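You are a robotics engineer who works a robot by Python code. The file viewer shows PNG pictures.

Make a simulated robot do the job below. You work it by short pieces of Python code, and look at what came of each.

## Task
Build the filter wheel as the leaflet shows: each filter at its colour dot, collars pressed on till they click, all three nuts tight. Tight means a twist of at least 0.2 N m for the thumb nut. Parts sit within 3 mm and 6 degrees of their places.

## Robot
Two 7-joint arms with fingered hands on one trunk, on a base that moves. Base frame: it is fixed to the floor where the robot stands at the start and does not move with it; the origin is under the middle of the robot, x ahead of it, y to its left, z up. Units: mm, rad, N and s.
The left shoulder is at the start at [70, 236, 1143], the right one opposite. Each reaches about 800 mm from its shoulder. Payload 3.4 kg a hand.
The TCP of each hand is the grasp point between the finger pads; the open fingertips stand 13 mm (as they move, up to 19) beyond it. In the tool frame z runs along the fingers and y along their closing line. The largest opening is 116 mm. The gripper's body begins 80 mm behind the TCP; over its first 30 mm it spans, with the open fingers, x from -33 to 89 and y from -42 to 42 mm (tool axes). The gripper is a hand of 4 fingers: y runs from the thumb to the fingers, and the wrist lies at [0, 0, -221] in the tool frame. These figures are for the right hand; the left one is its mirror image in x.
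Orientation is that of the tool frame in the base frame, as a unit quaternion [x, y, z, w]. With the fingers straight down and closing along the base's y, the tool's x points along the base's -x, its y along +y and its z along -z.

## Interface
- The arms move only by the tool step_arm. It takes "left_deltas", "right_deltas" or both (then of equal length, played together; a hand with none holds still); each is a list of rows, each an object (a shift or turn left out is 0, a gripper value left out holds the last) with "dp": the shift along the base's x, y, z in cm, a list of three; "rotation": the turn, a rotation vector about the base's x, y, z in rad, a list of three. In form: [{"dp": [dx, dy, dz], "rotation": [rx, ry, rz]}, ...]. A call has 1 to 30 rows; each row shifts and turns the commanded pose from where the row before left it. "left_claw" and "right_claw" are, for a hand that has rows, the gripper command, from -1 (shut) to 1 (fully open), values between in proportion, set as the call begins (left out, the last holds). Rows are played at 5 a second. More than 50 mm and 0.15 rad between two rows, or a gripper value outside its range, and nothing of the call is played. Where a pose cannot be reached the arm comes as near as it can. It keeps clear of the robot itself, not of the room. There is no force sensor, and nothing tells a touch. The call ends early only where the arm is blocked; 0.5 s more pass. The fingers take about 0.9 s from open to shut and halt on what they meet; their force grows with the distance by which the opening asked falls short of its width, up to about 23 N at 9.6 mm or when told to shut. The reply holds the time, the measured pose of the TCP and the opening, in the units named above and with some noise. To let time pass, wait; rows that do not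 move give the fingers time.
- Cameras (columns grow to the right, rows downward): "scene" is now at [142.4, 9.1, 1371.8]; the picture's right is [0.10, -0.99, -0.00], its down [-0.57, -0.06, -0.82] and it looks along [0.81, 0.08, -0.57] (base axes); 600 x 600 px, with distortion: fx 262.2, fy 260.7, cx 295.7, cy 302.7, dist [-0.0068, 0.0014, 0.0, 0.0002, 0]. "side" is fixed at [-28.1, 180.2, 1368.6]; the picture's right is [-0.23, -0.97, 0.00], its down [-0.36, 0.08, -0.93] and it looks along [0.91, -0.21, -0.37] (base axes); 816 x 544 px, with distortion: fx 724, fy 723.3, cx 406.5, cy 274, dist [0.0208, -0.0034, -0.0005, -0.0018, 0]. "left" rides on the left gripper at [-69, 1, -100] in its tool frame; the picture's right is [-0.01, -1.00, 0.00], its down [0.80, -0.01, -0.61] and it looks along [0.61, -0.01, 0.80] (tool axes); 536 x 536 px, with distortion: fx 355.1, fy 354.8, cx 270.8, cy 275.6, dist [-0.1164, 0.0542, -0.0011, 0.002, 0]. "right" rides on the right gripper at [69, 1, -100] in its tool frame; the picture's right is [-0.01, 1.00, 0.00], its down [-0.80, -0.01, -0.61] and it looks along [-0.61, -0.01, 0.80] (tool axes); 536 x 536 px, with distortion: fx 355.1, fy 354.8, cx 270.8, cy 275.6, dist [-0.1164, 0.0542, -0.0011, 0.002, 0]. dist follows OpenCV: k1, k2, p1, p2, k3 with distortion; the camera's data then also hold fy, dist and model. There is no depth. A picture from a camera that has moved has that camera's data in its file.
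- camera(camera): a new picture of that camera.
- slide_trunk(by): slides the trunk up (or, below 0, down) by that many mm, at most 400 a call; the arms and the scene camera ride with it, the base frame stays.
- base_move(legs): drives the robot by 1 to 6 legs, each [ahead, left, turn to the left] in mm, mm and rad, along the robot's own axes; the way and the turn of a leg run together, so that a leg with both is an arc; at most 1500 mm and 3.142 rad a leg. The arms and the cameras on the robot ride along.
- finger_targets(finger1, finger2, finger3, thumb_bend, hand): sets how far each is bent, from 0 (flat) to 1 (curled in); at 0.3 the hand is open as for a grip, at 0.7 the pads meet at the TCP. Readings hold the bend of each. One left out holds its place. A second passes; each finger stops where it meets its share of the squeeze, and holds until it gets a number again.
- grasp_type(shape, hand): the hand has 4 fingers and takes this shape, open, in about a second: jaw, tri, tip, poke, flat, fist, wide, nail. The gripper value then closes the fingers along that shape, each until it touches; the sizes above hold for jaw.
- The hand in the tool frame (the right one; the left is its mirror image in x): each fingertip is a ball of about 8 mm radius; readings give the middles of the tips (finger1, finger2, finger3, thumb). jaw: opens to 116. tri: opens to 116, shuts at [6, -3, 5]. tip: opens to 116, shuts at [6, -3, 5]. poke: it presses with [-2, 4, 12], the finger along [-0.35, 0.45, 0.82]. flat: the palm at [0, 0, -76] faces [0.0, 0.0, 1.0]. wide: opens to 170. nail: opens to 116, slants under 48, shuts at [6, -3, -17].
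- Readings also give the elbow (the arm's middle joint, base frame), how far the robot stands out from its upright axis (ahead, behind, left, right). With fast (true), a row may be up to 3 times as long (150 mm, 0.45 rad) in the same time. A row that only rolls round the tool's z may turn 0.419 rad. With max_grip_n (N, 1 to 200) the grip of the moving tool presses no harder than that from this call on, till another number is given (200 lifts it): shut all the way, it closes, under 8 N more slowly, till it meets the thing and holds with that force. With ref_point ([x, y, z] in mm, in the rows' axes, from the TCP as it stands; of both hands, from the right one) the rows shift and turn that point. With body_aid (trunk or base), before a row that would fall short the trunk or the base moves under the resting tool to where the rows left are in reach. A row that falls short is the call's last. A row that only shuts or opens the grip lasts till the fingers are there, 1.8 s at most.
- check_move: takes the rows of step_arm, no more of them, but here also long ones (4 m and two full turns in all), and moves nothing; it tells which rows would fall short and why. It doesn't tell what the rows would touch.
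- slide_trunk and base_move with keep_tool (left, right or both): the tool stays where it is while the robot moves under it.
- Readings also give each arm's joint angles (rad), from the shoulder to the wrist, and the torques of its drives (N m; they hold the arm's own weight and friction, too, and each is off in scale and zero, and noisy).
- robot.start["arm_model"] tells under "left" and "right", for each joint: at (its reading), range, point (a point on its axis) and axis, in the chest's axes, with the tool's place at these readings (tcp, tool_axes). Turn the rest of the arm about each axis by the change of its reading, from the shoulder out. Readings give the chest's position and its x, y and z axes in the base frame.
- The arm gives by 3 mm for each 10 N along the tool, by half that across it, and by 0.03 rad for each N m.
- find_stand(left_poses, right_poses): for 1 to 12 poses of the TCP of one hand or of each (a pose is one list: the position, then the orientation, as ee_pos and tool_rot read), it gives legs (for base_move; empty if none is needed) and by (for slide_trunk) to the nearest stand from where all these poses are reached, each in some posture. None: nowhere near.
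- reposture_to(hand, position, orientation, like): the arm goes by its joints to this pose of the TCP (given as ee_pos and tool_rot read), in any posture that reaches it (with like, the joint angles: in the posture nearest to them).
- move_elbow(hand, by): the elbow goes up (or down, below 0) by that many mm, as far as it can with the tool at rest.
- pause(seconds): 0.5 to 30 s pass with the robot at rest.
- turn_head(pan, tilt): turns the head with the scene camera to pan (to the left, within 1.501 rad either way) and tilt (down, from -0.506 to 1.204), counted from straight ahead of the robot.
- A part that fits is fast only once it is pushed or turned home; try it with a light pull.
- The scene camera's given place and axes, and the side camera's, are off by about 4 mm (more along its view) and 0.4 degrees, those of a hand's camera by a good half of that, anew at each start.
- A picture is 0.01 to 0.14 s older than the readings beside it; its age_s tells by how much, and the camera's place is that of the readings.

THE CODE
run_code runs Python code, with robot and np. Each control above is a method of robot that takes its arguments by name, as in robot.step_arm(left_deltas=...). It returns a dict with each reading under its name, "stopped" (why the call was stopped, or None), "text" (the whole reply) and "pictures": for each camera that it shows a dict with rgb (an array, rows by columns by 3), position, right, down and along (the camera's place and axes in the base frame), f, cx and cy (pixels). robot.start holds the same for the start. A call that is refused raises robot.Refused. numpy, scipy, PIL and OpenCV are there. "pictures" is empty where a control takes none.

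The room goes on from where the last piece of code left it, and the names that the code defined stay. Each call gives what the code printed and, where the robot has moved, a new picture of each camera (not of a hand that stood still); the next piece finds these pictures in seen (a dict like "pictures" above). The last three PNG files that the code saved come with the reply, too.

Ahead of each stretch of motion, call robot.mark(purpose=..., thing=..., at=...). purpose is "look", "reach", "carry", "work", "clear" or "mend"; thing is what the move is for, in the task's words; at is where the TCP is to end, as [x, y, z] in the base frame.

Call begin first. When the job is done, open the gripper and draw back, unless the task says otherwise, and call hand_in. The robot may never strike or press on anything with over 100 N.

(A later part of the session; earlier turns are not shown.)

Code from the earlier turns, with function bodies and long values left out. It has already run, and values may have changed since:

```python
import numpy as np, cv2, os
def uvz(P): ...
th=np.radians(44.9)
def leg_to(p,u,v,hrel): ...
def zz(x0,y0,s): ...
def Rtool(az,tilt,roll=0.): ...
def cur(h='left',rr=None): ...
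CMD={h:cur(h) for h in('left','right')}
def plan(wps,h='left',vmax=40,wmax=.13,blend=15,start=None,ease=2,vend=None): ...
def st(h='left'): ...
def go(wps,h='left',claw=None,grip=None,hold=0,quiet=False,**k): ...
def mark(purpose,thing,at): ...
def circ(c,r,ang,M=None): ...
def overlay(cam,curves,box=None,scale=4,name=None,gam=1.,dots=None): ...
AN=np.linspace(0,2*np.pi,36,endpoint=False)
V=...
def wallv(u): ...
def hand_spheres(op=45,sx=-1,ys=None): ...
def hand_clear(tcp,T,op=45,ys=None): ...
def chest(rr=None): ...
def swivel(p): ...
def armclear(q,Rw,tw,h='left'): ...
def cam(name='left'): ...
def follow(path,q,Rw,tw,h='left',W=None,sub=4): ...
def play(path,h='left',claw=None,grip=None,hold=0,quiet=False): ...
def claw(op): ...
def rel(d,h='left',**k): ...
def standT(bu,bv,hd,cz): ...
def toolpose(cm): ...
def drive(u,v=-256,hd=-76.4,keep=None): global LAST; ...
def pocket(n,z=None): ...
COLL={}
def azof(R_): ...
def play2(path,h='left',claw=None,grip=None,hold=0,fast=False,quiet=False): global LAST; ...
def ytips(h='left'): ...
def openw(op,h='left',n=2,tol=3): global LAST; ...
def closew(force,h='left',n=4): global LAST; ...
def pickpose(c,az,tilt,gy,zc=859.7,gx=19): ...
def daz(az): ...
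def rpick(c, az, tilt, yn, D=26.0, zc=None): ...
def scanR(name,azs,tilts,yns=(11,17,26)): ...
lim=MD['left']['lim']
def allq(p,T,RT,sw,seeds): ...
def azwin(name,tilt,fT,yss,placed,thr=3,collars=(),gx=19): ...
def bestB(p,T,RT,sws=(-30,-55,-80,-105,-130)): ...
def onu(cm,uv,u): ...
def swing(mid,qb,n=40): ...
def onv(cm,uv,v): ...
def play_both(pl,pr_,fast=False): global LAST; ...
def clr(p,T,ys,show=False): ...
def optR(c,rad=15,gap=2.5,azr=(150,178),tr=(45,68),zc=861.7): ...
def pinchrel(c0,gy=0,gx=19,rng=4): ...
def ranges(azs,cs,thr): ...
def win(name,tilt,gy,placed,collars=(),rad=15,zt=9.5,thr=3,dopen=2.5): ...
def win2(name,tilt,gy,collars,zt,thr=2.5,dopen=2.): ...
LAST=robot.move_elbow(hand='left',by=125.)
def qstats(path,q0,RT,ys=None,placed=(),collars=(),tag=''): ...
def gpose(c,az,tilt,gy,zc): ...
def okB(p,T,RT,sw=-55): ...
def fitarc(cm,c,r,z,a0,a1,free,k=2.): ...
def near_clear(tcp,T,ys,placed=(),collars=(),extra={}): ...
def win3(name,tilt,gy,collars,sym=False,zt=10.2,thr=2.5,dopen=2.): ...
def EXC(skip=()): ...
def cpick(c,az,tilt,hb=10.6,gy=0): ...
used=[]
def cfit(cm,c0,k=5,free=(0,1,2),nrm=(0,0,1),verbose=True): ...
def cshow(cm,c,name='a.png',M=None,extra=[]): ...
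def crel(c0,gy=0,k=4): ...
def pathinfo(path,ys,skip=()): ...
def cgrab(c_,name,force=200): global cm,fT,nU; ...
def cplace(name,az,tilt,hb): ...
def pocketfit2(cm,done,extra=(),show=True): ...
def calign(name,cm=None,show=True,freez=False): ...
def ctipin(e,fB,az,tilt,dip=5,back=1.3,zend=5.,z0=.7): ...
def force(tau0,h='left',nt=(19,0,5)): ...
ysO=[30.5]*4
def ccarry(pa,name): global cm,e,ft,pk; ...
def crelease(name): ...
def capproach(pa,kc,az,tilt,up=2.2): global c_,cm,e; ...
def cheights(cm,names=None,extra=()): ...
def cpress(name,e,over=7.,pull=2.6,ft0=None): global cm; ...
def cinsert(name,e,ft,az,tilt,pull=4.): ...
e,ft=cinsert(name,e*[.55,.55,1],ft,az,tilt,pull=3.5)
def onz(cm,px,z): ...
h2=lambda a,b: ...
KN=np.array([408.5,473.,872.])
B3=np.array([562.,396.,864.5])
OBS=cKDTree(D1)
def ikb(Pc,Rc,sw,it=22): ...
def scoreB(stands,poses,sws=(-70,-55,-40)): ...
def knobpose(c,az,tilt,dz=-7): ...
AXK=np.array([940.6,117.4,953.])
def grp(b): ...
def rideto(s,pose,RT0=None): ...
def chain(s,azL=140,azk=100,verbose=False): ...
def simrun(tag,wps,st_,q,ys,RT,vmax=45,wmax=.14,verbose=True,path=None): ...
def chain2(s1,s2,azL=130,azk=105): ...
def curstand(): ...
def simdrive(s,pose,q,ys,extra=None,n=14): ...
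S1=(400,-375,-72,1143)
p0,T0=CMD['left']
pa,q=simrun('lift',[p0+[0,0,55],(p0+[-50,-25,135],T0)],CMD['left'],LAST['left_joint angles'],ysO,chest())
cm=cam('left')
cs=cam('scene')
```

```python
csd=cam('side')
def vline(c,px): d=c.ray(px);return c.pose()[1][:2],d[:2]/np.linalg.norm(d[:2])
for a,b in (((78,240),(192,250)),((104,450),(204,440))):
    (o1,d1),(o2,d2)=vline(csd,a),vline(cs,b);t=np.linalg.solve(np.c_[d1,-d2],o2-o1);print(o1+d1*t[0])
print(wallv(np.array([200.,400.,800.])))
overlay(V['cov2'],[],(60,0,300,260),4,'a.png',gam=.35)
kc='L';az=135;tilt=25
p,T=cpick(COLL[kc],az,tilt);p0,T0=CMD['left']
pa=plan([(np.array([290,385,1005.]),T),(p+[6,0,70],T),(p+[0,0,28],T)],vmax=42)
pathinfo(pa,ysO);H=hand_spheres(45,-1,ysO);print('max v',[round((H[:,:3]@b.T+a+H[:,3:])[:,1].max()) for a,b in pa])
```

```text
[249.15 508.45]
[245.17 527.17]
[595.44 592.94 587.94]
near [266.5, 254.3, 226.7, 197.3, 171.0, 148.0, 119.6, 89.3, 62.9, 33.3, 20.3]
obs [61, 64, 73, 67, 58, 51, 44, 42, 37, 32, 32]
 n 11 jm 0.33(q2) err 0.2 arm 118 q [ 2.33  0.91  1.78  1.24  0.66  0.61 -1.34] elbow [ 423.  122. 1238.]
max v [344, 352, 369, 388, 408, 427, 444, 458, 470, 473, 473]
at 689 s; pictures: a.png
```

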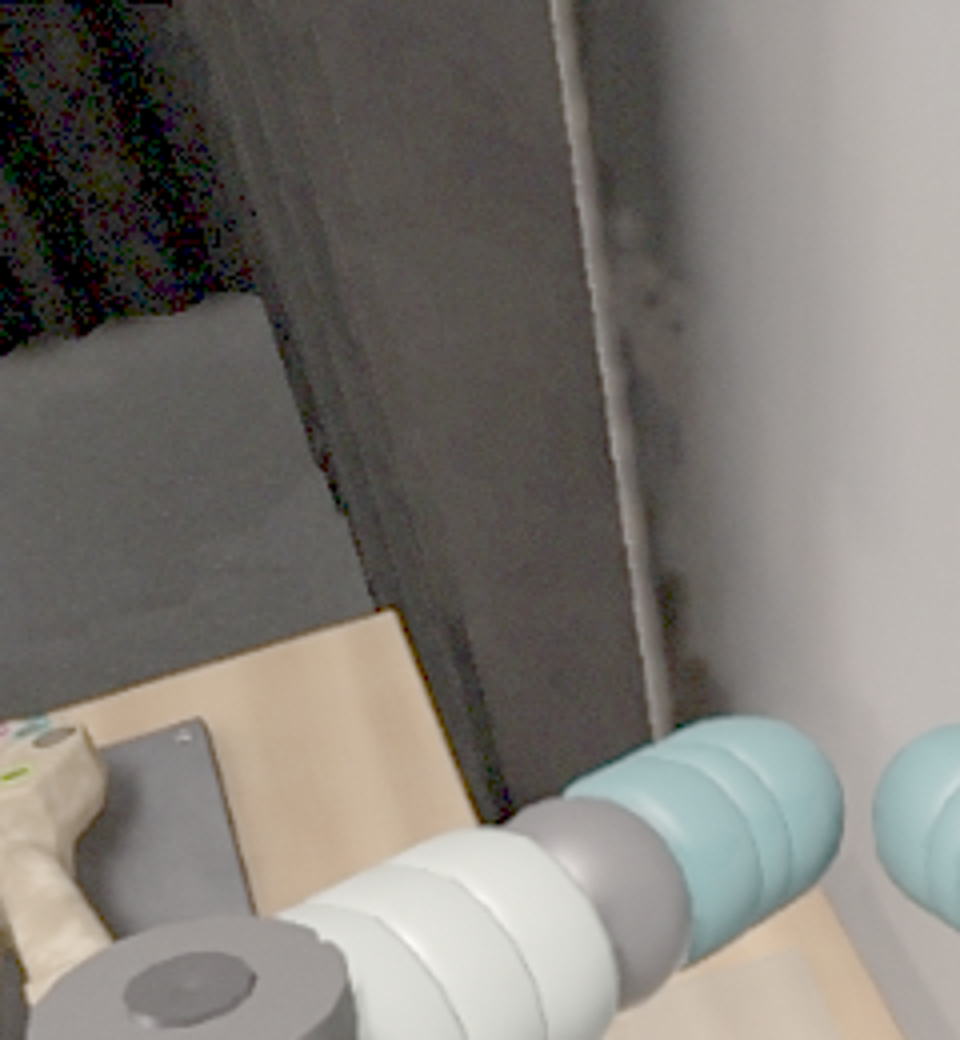

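```python
f=zz(60,0,4)
for z in (0,60,150): print(z,[onz(V['cov2'],f(*a),z) for a in ((262,295),(320,465),(345,515),(372,600),(500,815))])
for az in (105,115,125,135):
    p,T=cpick(COLL[kc],az,tilt);Hw=H[:,:3]@T.T+p;j=(Hw[:,1]+H[:,3]).argmax();print(az,round(hand_clear(p,T,ys=ysO)['obs']),(Hw[j]+[0,H[j,3],0]).round())
```

```text
0 [array([-2016.1,   524.7,     0. ]), array([-1471.2,   507.2,     0. ]), array([-1329.3,   513.7,     0. ]), array([-1119.4,   503.6,     0. ]), array([-646.6,  549.5,    0. ])]
60 [array([-1895.8,   520.3,    60. ]), array([-1375.8,   503.6,    60. ]), array([-1240.3,   509.8,    60. ]), array([-1040. ,   500.1,    60. ]), array([-588.8,  544. ,   60. ])]
150 [array([-1715.4,   513.7,   150. ]), array([-1232.6,   498.2,   150. ]), array([-1106.9,   504. ,   150. ]), array([-920.9,  494.9,  150. ]), array([-502. ,  535.7,  150. ])]
105 12 [ 214.  473. 1004.]
115 14 [ 207.  470. 1004.]
125 18 [260. 468. 914.]
135 24 [252. 473. 914.]
at 689 s; pictures: none, as the robot has not moved
```

```python
az=131
p,T=cpick(COLL[kc],az,tilt)
pa=plan([(np.array([290,385,1005.]),T),(p+[6,0,70],T),(p+[0,0,28],T)],vmax=42)
mark('reach','last collar',p)
play2(pa,hold=1)
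cm=cam('left');c_,_=cfit(cm,COLL[kc],k=8);cshow(cm,c_);V['L_b']=cm
```

```text
t=691.7 tcp [213.4 422.4 901.5] err [-1.7  1.   1.1] [5. 3. 0.] open 43.0 q [ 2.39  0.92  1.76  1.26  0.65  0.57 -1.43] elb [ 416.  124. 1247.] cz 1142.8
 disc [223.09 405.71 862.2 ] n [0. 0. 1.] med 0.12 67
at 692 s; pictures: scene, left, side, a.png
```

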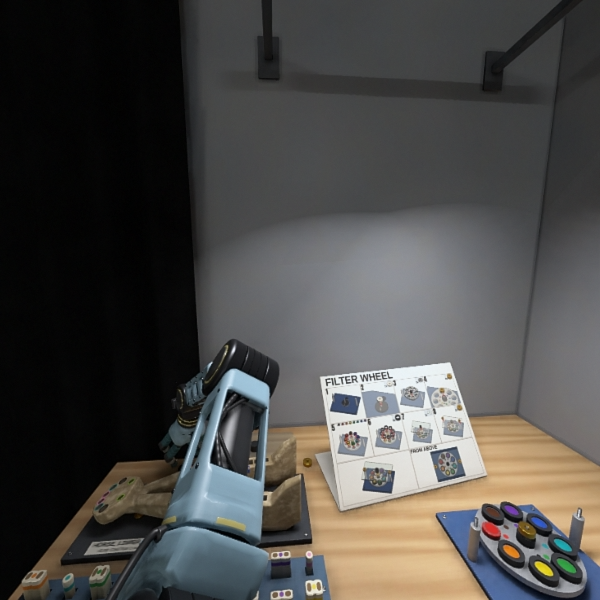

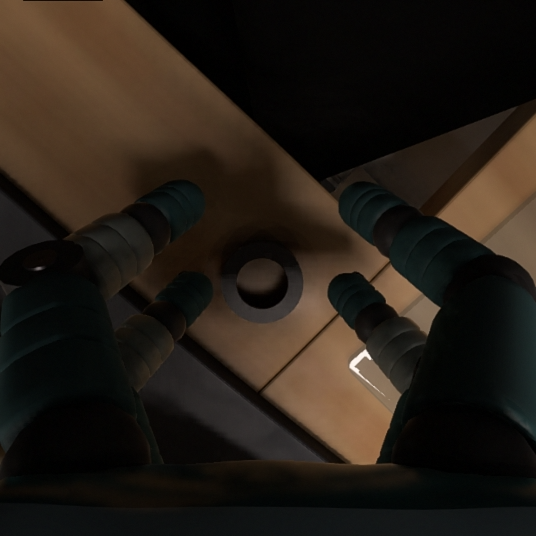

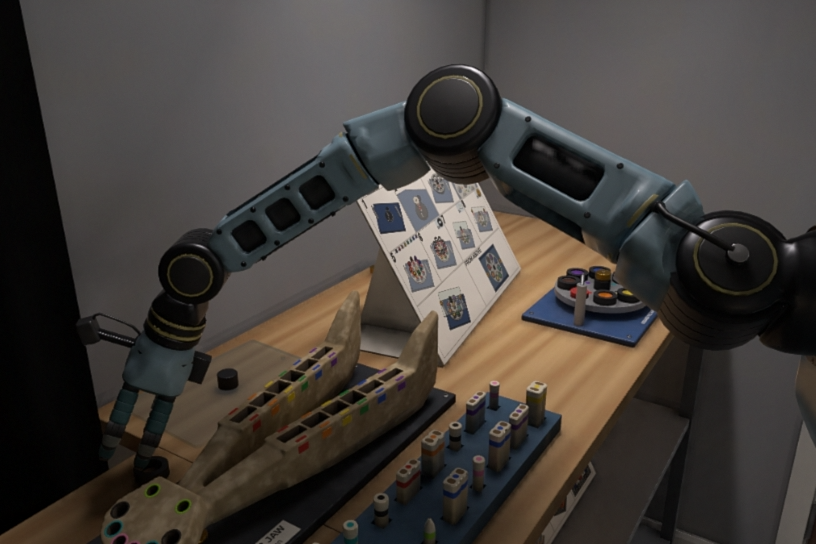

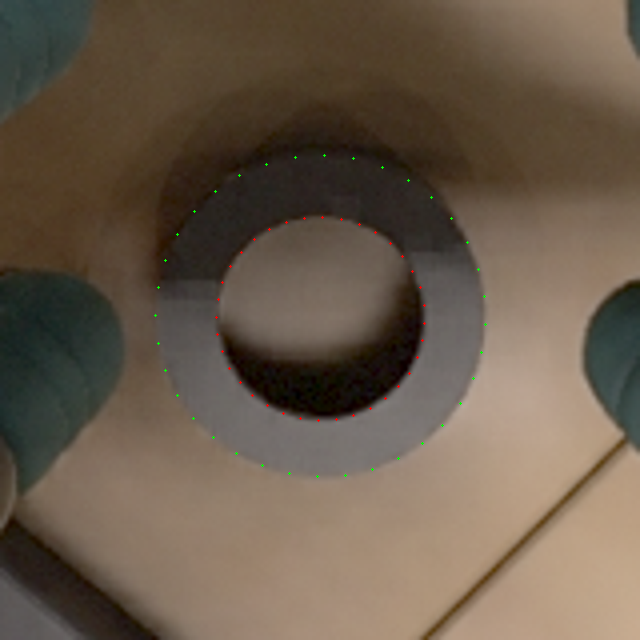

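```python
COLL['L']=c_.copy()
off=CMD['left'][0]-toolpose(cm)[0];c_[2]=(c_[2]+861.9)/2
p,T=pickpose(c_,az,tilt,0,zc=c_[2]-2.1);print(hand_clear(p,T,ys=[31.5]*4))
go([(p+.6*off+[0,0,15],T),(p+.6*off+[0,0,-.5],T)],vmax=10,hold=2,blend=4,claw=claw(47))
cm,c_,e=crel(c_);cshow(cm,c_)
```

```text
{'obs': np.float64(18.14606023978606), 'wall': np.float64(127.71608633535573), 'table': np.float64(26.69118753862415), 'rw': np.float64(1064.5439425363604)}
t=693.3 tcp [213.6 417.9 872.2] err [0.  0.8 0.6] [5. 3. 0.] open 46.3 q [ 2.37  0.96  1.83  1.27  0.65  0.5  -1.44] elb [ 414.  125. 1234.] cz 1142.9
 disc [223.81 405.82 861.3 ] n [0. 0. 1.] med 0.26 40
collar top rel. pinch: along 0.38 y 0.26 up 0.77 | tool [214.4 417.  873.2] tips [ 31.3  30.8 -30.5 -31.4]
at 693 s; pictures: scene, left, side, a.png
```

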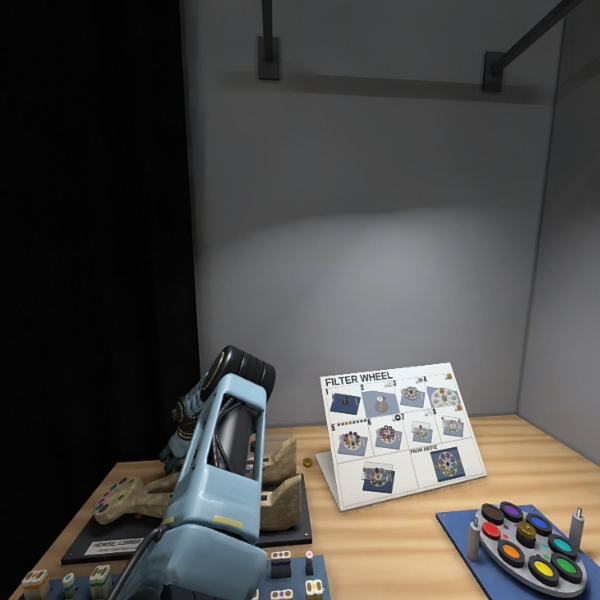

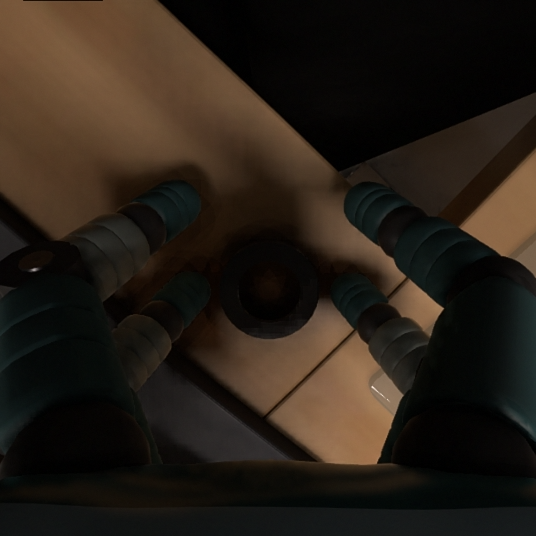

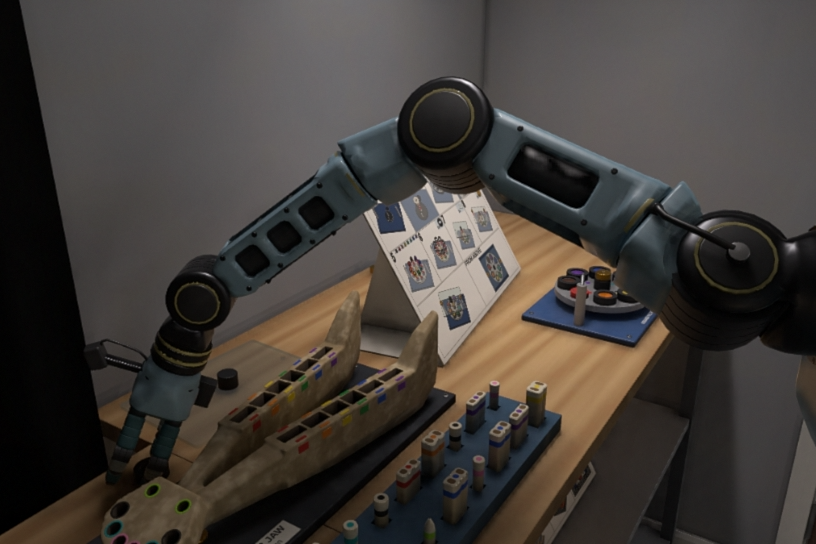

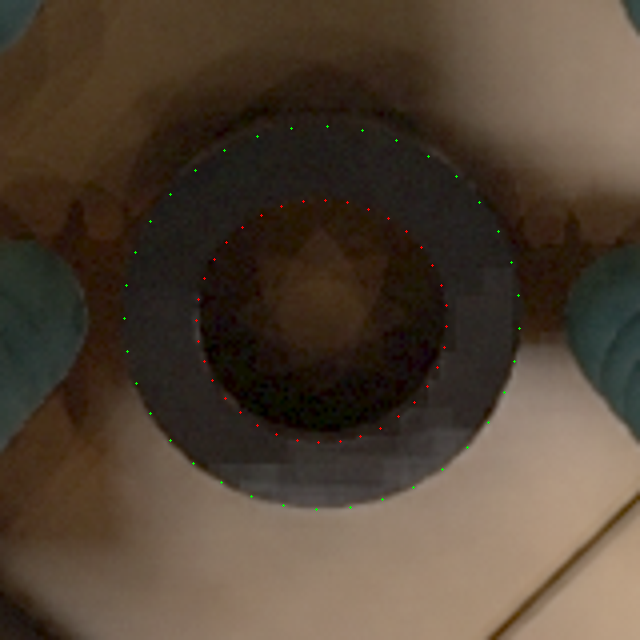

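```python
import copy
def bright(cm,gain=None,gam=.5):
    c2=copy.copy(cm);f=cm.rgb.astype(float)/255;c2.rgb=np.clip(255*1.5*f**gam,0,255).astype('u1');return c2
pc,Rc_=toolpose(cm)
for k in range(2):
    cb=bright(cam('left') if k else cm);pc,Rc_=toolpose(cb);c1,_=cfit(cb,np.r_[c_[:2],862],k=2);print((c1-(pc+Rc_@np.array([19,0,5.]))).round(2))
print(cur()[0],CMD['left'][0]);cshow(cm,c1)
```

```text
 disc [223.81 405.82 861.3 ] n [0. 0. 1.] med 0.26 40
[-0.45  0.12  0.77]
 disc [223.41 406.04 862.21] n [0. 0. 1.] med 0.26 74
[-0.84  0.34  1.68]
[213.59 417.92 872.2 ] [213.59 417.09 871.55]
at 693 s; pictures: a.png
```

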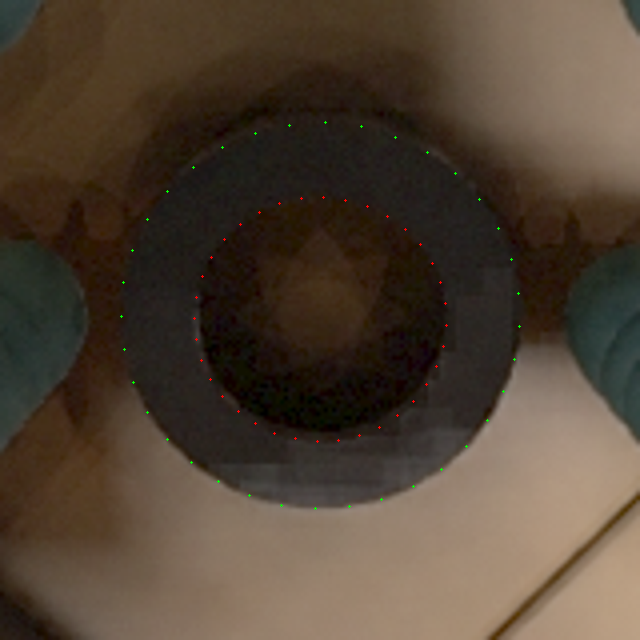

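```python
rel(np.array([0,0,-.7])+.5*daz(az),quiet=True)
closew(12,n=4)
cm=bright(cam('left'));pc,Rc_=toolpose(cm);c_,_=cfit(cm,c1,k=3);cshow(cm,c_)
fT=Rc_.T@(c_-pc);nU=Rc_.T@np.array([0,0,1.]);print(fT,nU,(fT-np.array([19,fT[1],5]))@nU)
name='red';used.append(kc);ysG=np.abs(ytips())
p0,T0=CMD['left']
pa,q=simrun('up',[p0+[0,2,50],(p0+[18,-12,110],Rtool(128,25)),(np.array([330,250,1005.]),Rtool(112,25)),(np.array([440,160,1015.]),Rtool(100,25))],CMD['left'],LAST['left_joint angles'],ysG,chest());pathinfo(pa,ysG)
S2=(curstand()[0],curstand()[1],-106,1143)
simdrive(S2,pa[-1],q,ysG)
p2,T2=cplace('red',52,25,20);st_=rideto(S2,pa[-1])
pb,q2=simrun('red',[(p2+[-25,-5,65],Rtool(54,25)),(p2+[0,0,30],T2),(p2,T2),(p2-[0,0,20],T2)],st_,q,ysG,standT(*S2))
```

```text
closed [  7.   26.  -22.8  -4.1] 699.5
 disc [222.65 404.88 862.67] n [0. 0. 1.] med 0.16 65
[17.47  1.9   3.16] [-0.43 -0.   -0.9 ] 2.318195116660878
up n 13 jm 0.03(q4) err 16.1 arm 87 hand 26 dq 0.21 [ 2.83 -0.33  2.01  2.49  0.57  0.49 -1.65] [ 503. -165. 1394.] sw -26
near [584.6, 588.1, 594.0, 589.2, 572.2, 545.5, 512.0, 479.6, 448.1, 412.3, 378.0, 349.7, 338.2]
obs [18, 26, 34, 47, 41, 29, 35, 41, 45, 48, 52, 58, 60]
 n 13 jm 0.03(q4) err 16.1 arm 87 q [ 2.83 -0.33  2.01  2.49  0.57  0.49 -1.65] elbow [ 503. -165. 1394.]
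leg [ 0.   -0.   -0.61] end [ 746.   43. 1015.] 65 clear (hand, arm) [(59, 224), (52, 222), (40, 222), (37, 224), (43, 228), (60, 234), (75, 242), (84, 242), (96, 242), (111, 242), (128, 242), (130, 242), (117, 242), (109, 242)]
red n 9 jm 0.03(q4) err 0.2 arm 123 hand 15 dq 0.15 [ 2.53  0.4   2.23  1.82  0.56  0.26 -1.79] [ 723.  -90. 1332.] sw -15
at 700 s; pictures: scene, left, side, a.png
```

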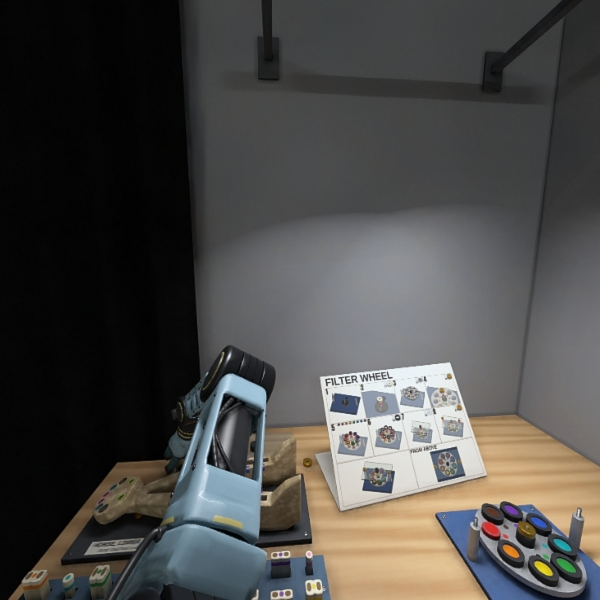

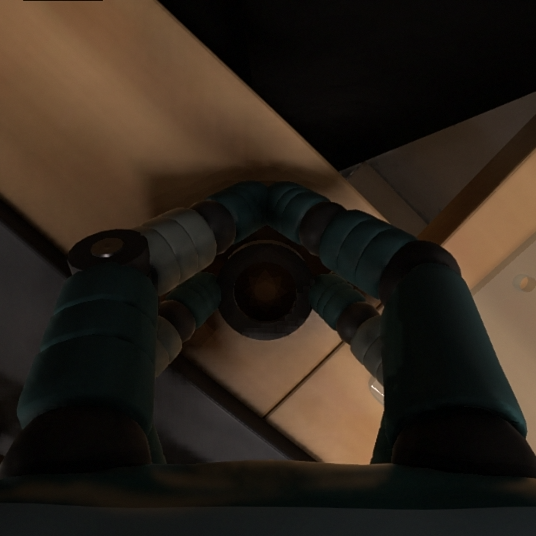

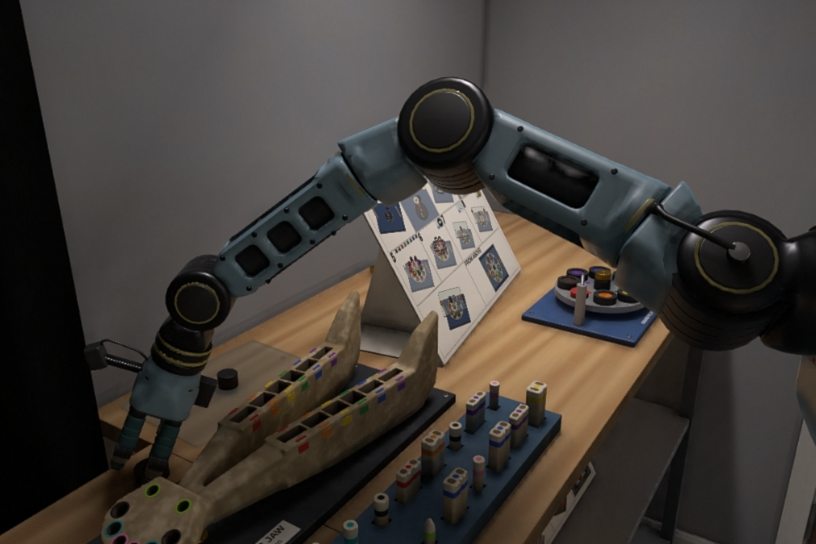

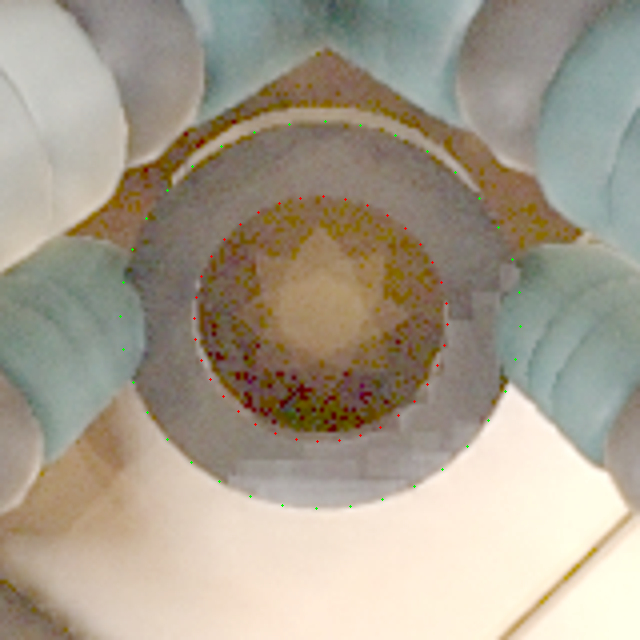

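```python
for tp,azt in (((400,290,1045),105),((380,300,1045),100)):
    pa,q=simrun('up',[p0+[0,2,50],(p0+[22,-8,112],Rtool(127,25)),(np.array(tp,float),Rtool(azt,25))],CMD['left'],LAST['left_joint angles'],ysG,chest());pathinfo(pa,ysG)
    S2=(curstand()[0],curstand()[1],-104,1143)
    simdrive(S2,pa[-1],q,ysG)
    st_=rideto(S2,pa[-1])
    pb,q2=simrun('red',[(p2+[-22,-2,72],Rtool(54,25)),(p2+[0,0,30],T2),(p2,T2),(p2-[0,0,20],T2)],st_,q,ysG,standT(*S2))
```

```text
up n 11 jm 0.29(q1) err 0.2 arm 87 hand 25 dq 0.16 [ 2.67  0.02  1.81  2.05  0.61  0.59 -1.73] [ 505.  -61. 1384.] sw -27
near [584.6, 587.8, 594.0, 589.6, 579.0, 551.4, 519.2, 484.6, 451.2, 423.1, 411.1]
obs [18, 25, 34, 44, 55, 46, 48, 59, 71, 82, 88]
 n 11 jm 0.29(q1) err 0.2 arm 87 q [ 2.67  0.02  1.81  2.05  0.61  0.59 -1.73] elbow [ 505.  -61. 1384.]
leg [ 0.   -0.   -0.58] end [ 768.  186. 1046.] 72 clear (hand, arm) [(88, 232), (78, 224), (65, 219), (60, 212), (59, 207), (56, 207), (53, 209), (57, 216), (68, 225), (80, 237), (94, 242), (108, 242), (116, 242), (96, 242)]
red n 8 jm 0.29(q1) err 0.2 arm 120 hand 15 dq 0.1 [ 2.5   0.35  2.27  1.86  0.68  0.24 -1.88] [ 719.  -96. 1333.] sw -17
up n 10 jm 0.21(q1) err 0.2 arm 87 hand 26 dq 0.17 [ 2.76  0.09  1.78  2.02  0.57  0.57 -1.86] [ 477.  -49. 1391.] sw -21
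near [584.6, 588.0, 593.9, 589.0, 574.8, 545.7, 508.8, 473.6, 444.5, 432.4]
obs [18, 26, 34, 47, 53, 47, 54, 68, 80, 86]
 n 10 jm 0.21(q1) err 0.2 arm 87 q [ 2.76  0.09  1.78  2.02  0.57  0.57 -1.86] elbow [ 477.  -49. 1391.]
leg [ 0.   -0.   -0.58] end [ 757.  205. 1046.] 67 clear (hand, arm) [(86, 238), (85, 233), (70, 225), (57, 214), (56, 206), (57, 201), (48, 200), (44, 202), (52, 209), (64, 218), (77, 230), (91, 242), (106, 242), (111, 242)]
red n 9 jm 0.21(q1) err 0.1 arm 120 hand 14 dq 0.09 [ 2.5   0.35  2.27  1.86  0.68  0.24 -1.88] [ 719.  -97. 1332.] sw -17
at 700 s; pictures: none, as the robot has not moved
```

```python
mark('carry','collar for the red filter',pocket('red')+[0,0,20])
pa=plan([p0+[0,2,50],(p0+[22,-8,112],Rtool(127,25)),(np.array([400,290,1045.]),Rtool(105,25))],vmax=42)
play(pa)
cm=cam('left');pc,Rc_=toolpose(cm);V['L_c']=cm;c_,_=cfit(cm,pc+Rc_@fT,k=3,nrm=Rc_@nU);ftn=Rc_.T@(c_-pc);print(ftn,ytips())
if np.linalg.norm(ftn-fT)<1.5:
    drive(*S2[:3]);print(curstand());V['L_d']=cam('left')
    p2,T2=cplace('red',52,25,20)
    pb,q2=simrun('red',[(p2+[-22,-2,72],Rtool(54,25)),(p2+[0,0,30],T2),(p2,T2)],CMD['left'],LAST['left_joint angles'],ysG,chest(),vmax=36);pathinfo(pb,ysG)
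```

```text
t=702.4 tcp [ 400.9  288.1 1046.1] err [ 0.9 -1.9  1.1] [4. 3. 2.] open 9.4 q [ 2.68  0.01  1.81  2.06  0.6   0.58 -1.71] elb [ 507.  -65. 1384.] cz 1142.5
 disc [ 404.36  273.61 1035.91] n [0. 0. 1.] med 0.19 60
[16.99  1.66  2.68] [  7.   26.  -22.8  -4.1]
stopped None | clock 705.0 | base uv [ 407.24 -376.74] hd -104.5 | chest z 1142.5 out [293.0, 263.0, 670.0, 556.0]
left tcp [ 769.87  180.24 1045.8 ] x [-0.28 -0.86 -0.42] z [ 0.13  0.41 -0.91] open 9.4 q [2.683, 0.014, 1.813, 2.061, 0.597, 0.579, -1.714] elbow [ 663. -170. 1385.]
(np.float64(407.24456039045964), np.float64(-376.74339812713544), np.float64(-104.5449064731187), 1142.5)
red n 9 jm 0.28(q1) err 0.1 arm 138 hand 24 dq 0.07 [ 2.53  0.31  2.23  1.86  0.65  0.3  -1.85] [ 714. -106. 1340.] sw -18
near [96.8, 88.1, 70.0, 55.4, 51.1, 38.7, 32.1, 15.3, 12.5]
obs [94, 85, 67, 53, 49, 37, 31, 24, 18]
 n 9 jm 0.28(q1) err 0.1 arm 138 q [ 2.53  0.31  2.23  1.86  0.65  0.3  -1.85] elbow [ 714. -106. 1340.]
at 705 s; pictures: scene, right, left, side
```

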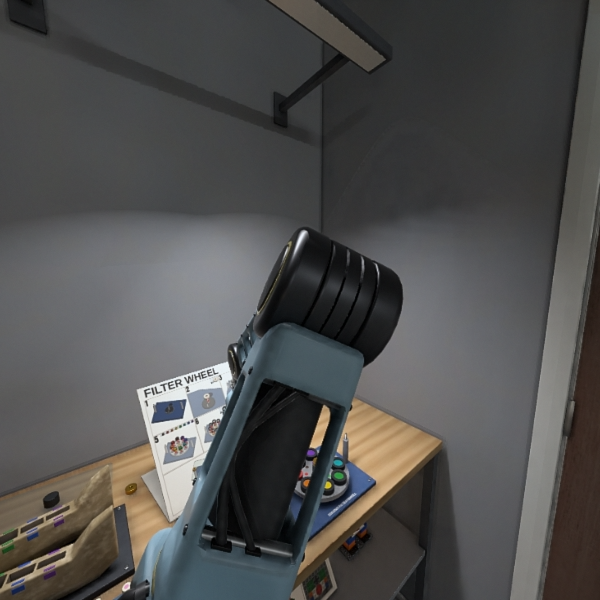

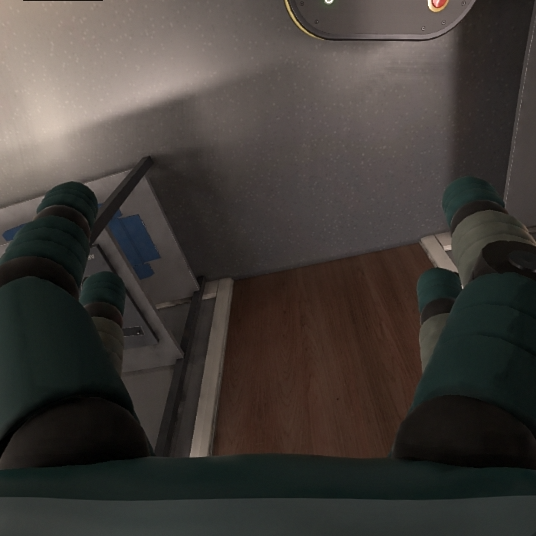

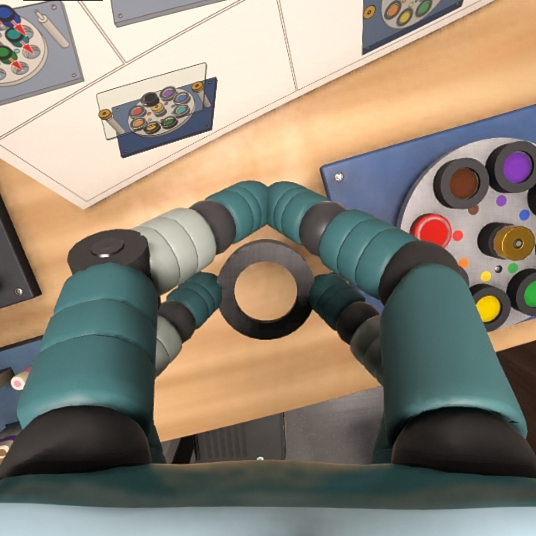

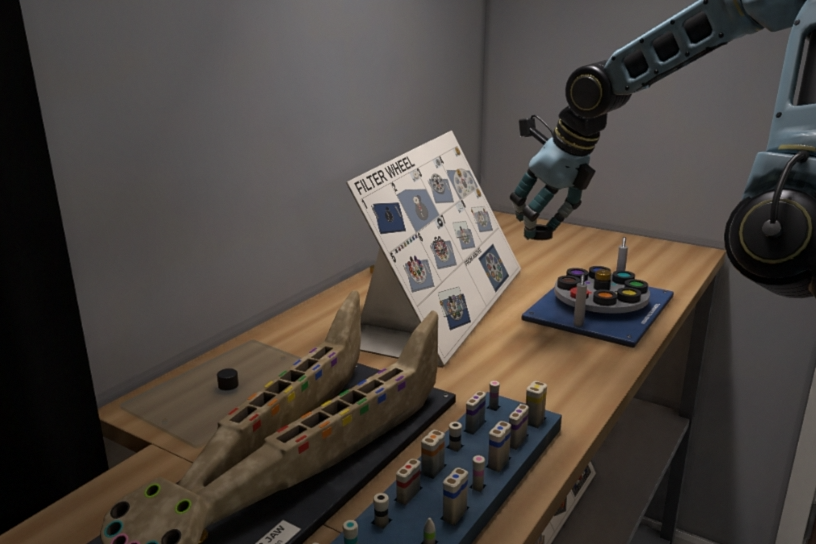

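```python
cm=V['L_d'];pc,Rc_=toolpose(cm);c_,_=cfit(cm,pc+Rc_@ftn,k=3,nrm=Rc_@nU);fT=Rc_.T@(c_-pc);print(fT,(fT-np.array([19,fT[1],5]))@nU)
az=52;p2,T2=cplace('red',az,25,20)
pb=plan([(p2+[-22,-2,72],Rtool(54,25)),(p2+[0,0,30],T2),(p2,T2)],vmax=36)
ccarry(pb,name)
```

```text
disc [ 764.25  168.81 1034.07] n [0. 0. 1.] med 0.18 61
[17.05  1.65  3.05] 2.596229843520068
t=709.2 tcp [899.2 151.7 927.6] err [ 0.5  2.6 -1.9] [-2.  7.  1.] open 9.4 q [ 2.53  0.32  2.23  1.85  0.63  0.3  -1.83] elb [ 714. -104. 1340.] cz 1142.6
 wheel [939.97 118.95 888.12 -90.3    0.     0.  ] med 0.11 n 63
top in tool [17.05  1.69  3.05] [17.03  1.69  3.03] px [265.19 292.23] axis [0.01 0.01 1.  ] bottom rel. wheel [ 1.35  1.33 18.8 ] tool [899.9 152.2 929.5] cmd [898.8 149.1 929.5]
t=711.5 tcp [896.2 148.6 921.5] err [-1.5  0.7 -0.5] [-2.  7.  1.] open 9.4 q [ 2.53  0.33  2.24  1.86  0.63  0.27 -1.84] elb [ 714.  -99. 1340.] cz 1142.6
 wheel [940.57 118.08 887.83 -90.21   0.     0.  ] med 0.16 n 64
top in tool [17.07  1.67  3.04] [16.94  1.67  2.89] px [265.23 292.29] axis [0.01 0.01 1.  ] bottom rel. wheel [-0.79 -0.08 11.59] tool [898.3 149.8 922. ] cmd [897.7 148.  922. ]
at 712 s; pictures: scene, left, side, a.png
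```

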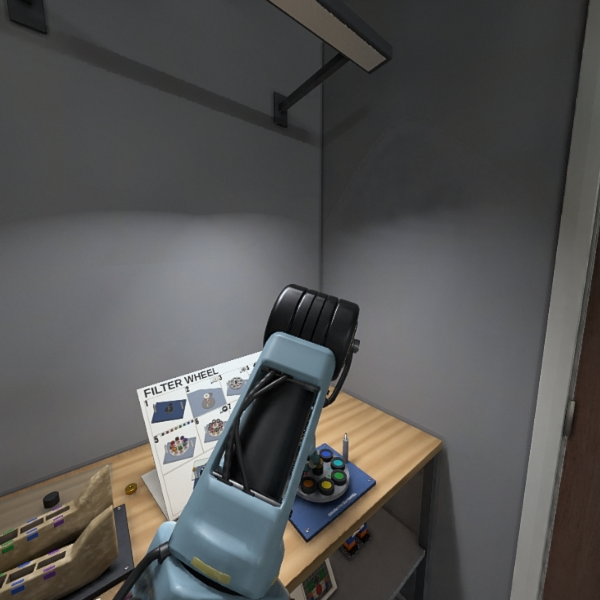

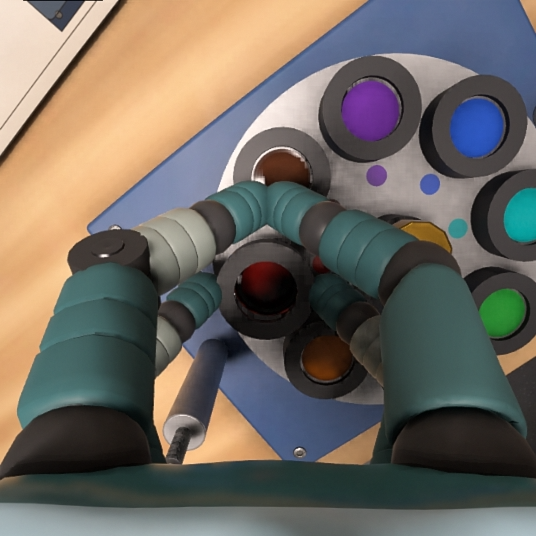

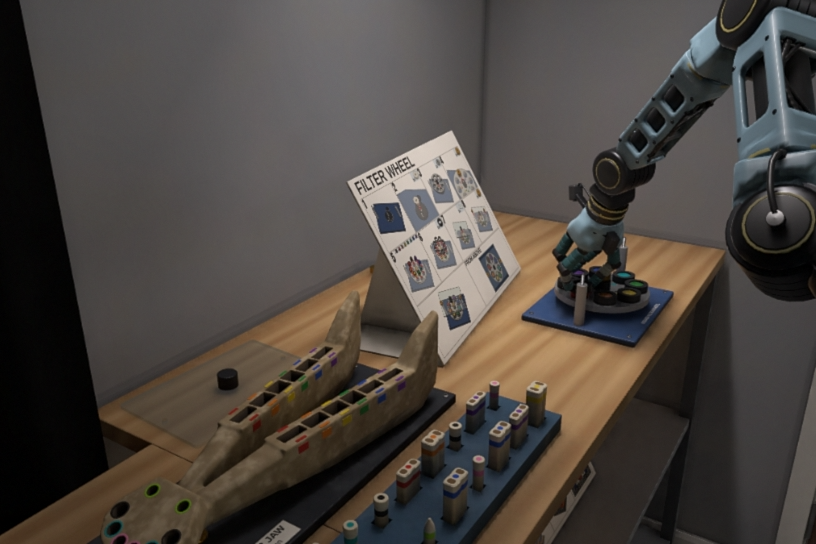

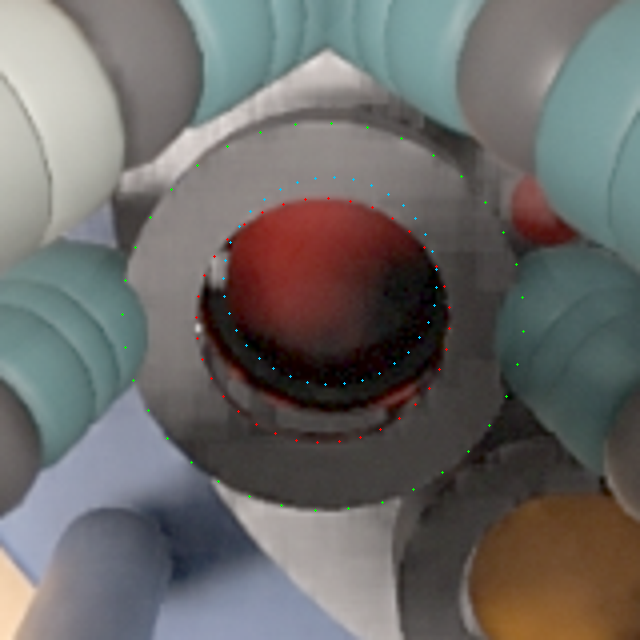

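```python
e,ft=cinsert(name,e,ft,az,tilt,pull=3.5)
```

```text
t=716.0 tcp [897.8 148.7 914.9] err [-0.6  0.6 -0.5] [-2.  2. -2.] open 9.4 q [ 2.53  0.35  2.25  1.86  0.63  0.25 -1.84] elb [ 716.  -97. 1337.] cz 1142.6
 wheel [940.59 118.04 887.24 -90.1    0.     0.  ] med 0.13 n 65
top in tool [16.97  1.65  2.96] [16.97  1.65  2.96] px [265.28 292.23] axis [0.   0.01 1.  ] bottom rel. wheel [-0.25 -0.29  5.5 ] tool [898.7 149.5 915.3] cmd [898.5 148.1 915.4]
[ 0.61  1.63 -0.03] [  7.   26.  -22.8  -4.1]
pressed: e [-0.19 -0.97  0.02] ft [16.82  2.35  1.68] slip 1.21 [ -4.3  -4.  -13.1] [  4.2  24.  -18.6  -2.9]
pulled: e [-0.42 -0.8   2.7 ] ft [16.9   2.    2.11] [-2.4 -1.4  4.4] [  4.2  24.  -20.6  -2.9]
at 721 s; pictures: scene, left, side, a.png
```

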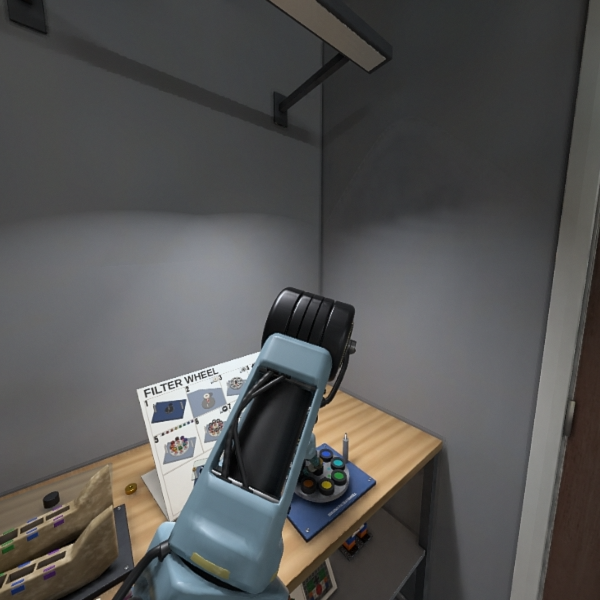

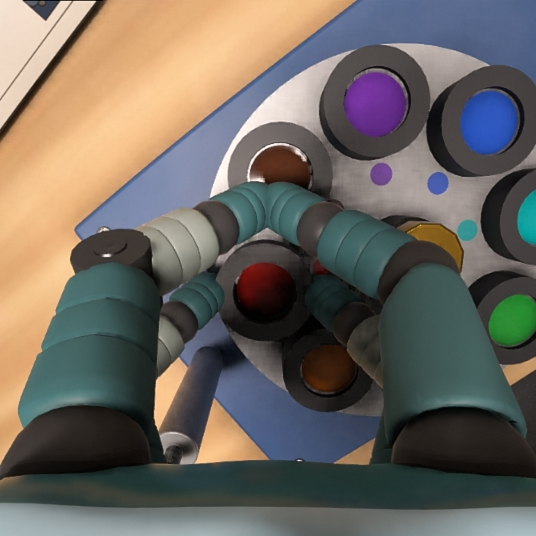

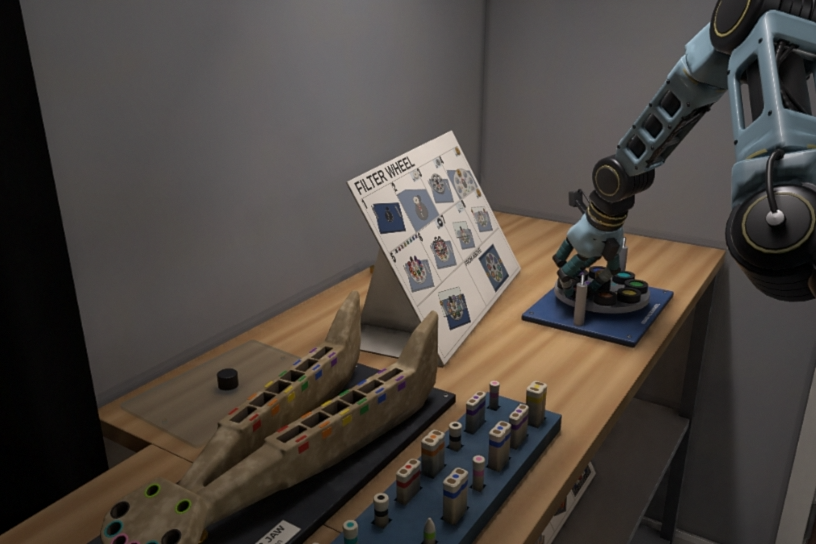

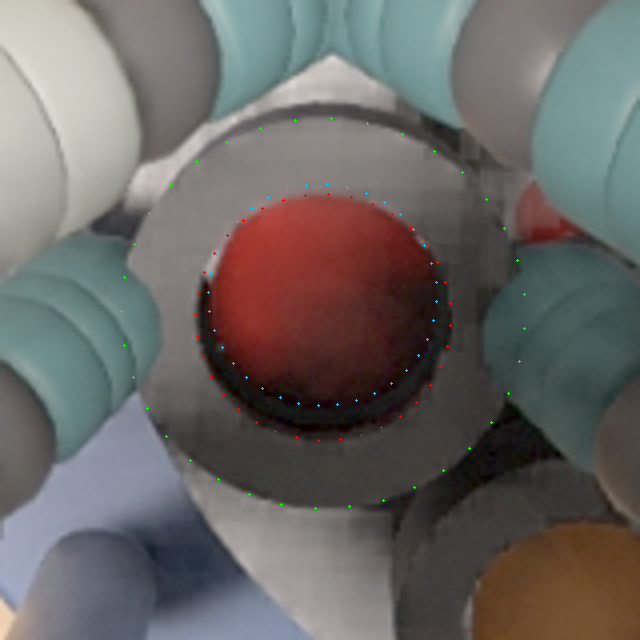

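```python
mark('mend','collar on the red filter',CMD['left'][0]+[0,0,-3])
c0=CMD['left'][0].copy()
go([c0+[.2,.4,5.3],c0+[.2,.5,-.3]],vmax=2.5,hold=1,blend=0,quiet=True)
cm,e,ft,pk=calign(name,freez=True)
openw(41,tol=2)
fT=np.array([18.3,1.,3.4]);cm,e,ft,pk=calign(name,freez=True);print((ft-np.array([19,ft[1],5]))@nU)
```

```text
wheel [939.95 117.16 887.81 -90.21   0.     0.  ] med 0.1 n 65
top in tool [16.95  1.96  2.16] [16.95  1.96  2.16] px [264.42 293.56] axis [0.01 0.01 1.  ] bottom rel. wheel [-0.23 -0.17  2.22] tool [898.6 148.8 911.9] cmd [898.7 148.6 911.6]
open 0 [ 28.9  29.7 -29.2 -28.4] 724.9
 wheel [939.96 117.22 888.   -90.16   0.     0.  ] med 0.14 n 87
top in tool [17.52  1.43  3.26] [17.52  1.43  3.26] px [265.89 292.83] axis [0.01 0.01 1.  ] bottom rel. wheel [ 0.11 -0.49  0.89] tool [898.5 148.9 912. ] cmd [898.7 148.6 911.6]
2.2022509854294112
at 725 s; pictures: scene, left, side, a.png
```

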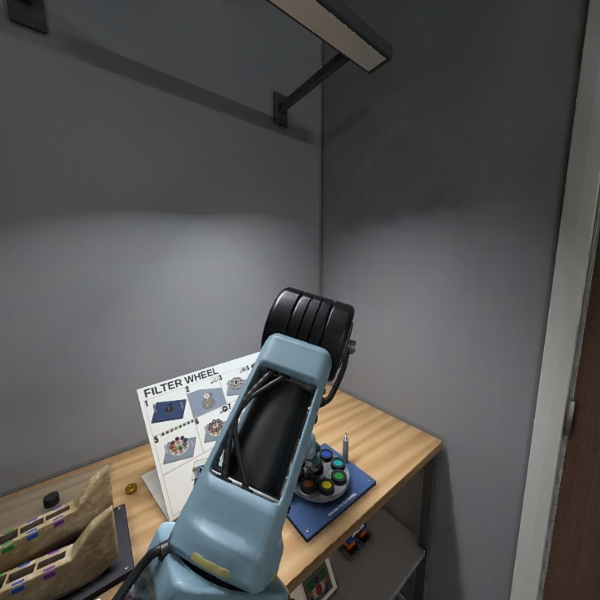

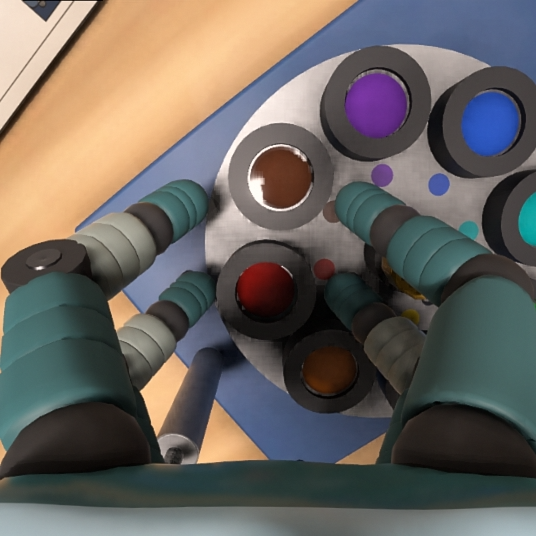

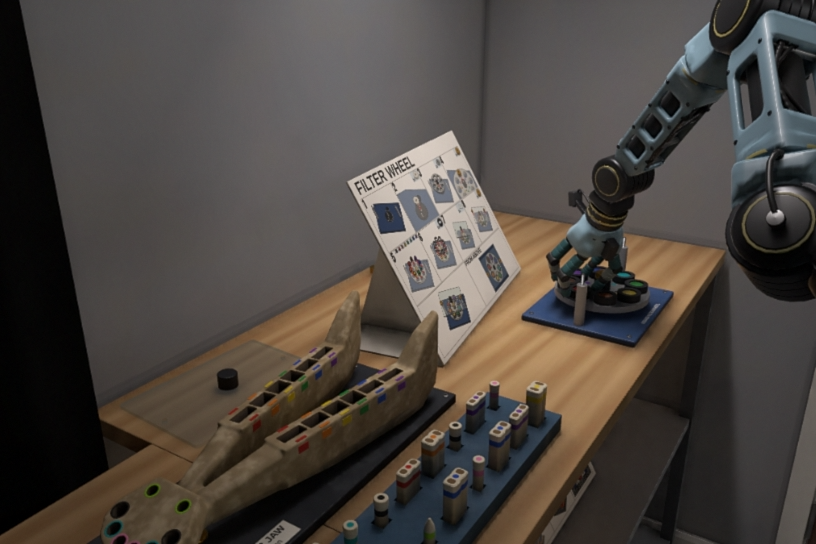

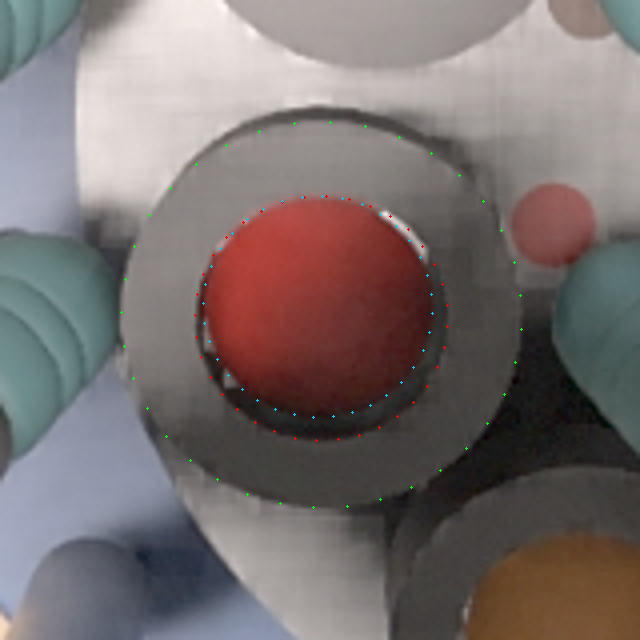

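```python
rel(np.array([0,0,1.0])+.5*daz(az)+.7*CMD['left'][1][:,1],quiet=True)
closew(200,n=3);cm,e,ft,pk=calign(name,freez=True);print((ft-np.array([19,ft[1],5]))@nU)
fT=ft.copy();e,ft=cpress(name,e,over=7.5,pull=3.7,ft0=ft)
```

```text
closed [  6.5  23.8 -21.7  -3.2] 731.0
 wheel [938.84 116.43 887.91 -90.02   0.     0.  ] med 0.1 n 65
top in tool [18.36  0.95  2.85] [18.36  0.95  2.85] px [267.11 295.23] axis [0.01 0.01 1.  ] bottom rel. wheel [-0.56 -0.13  1.32] tool [896.9 149.4 912.2] cmd [898.4 149.4 912.6]
2.2200533950023273
pressed: e [-0.14 -0.14 -0.15] ft [17.68  1.77  2.1 ] slip 0.97 [ -0.   -3.3 -16.1] [  6.5  24.8 -21.6  -3.2]
pulled: e [-0.13 -0.16 -0.06] ft [19.    1.46  3.72] [0.6 1.4 5.4] [  6.5  24.8 -21.6  -3.2]
at 735 s; pictures: scene, left, side, a.png
```

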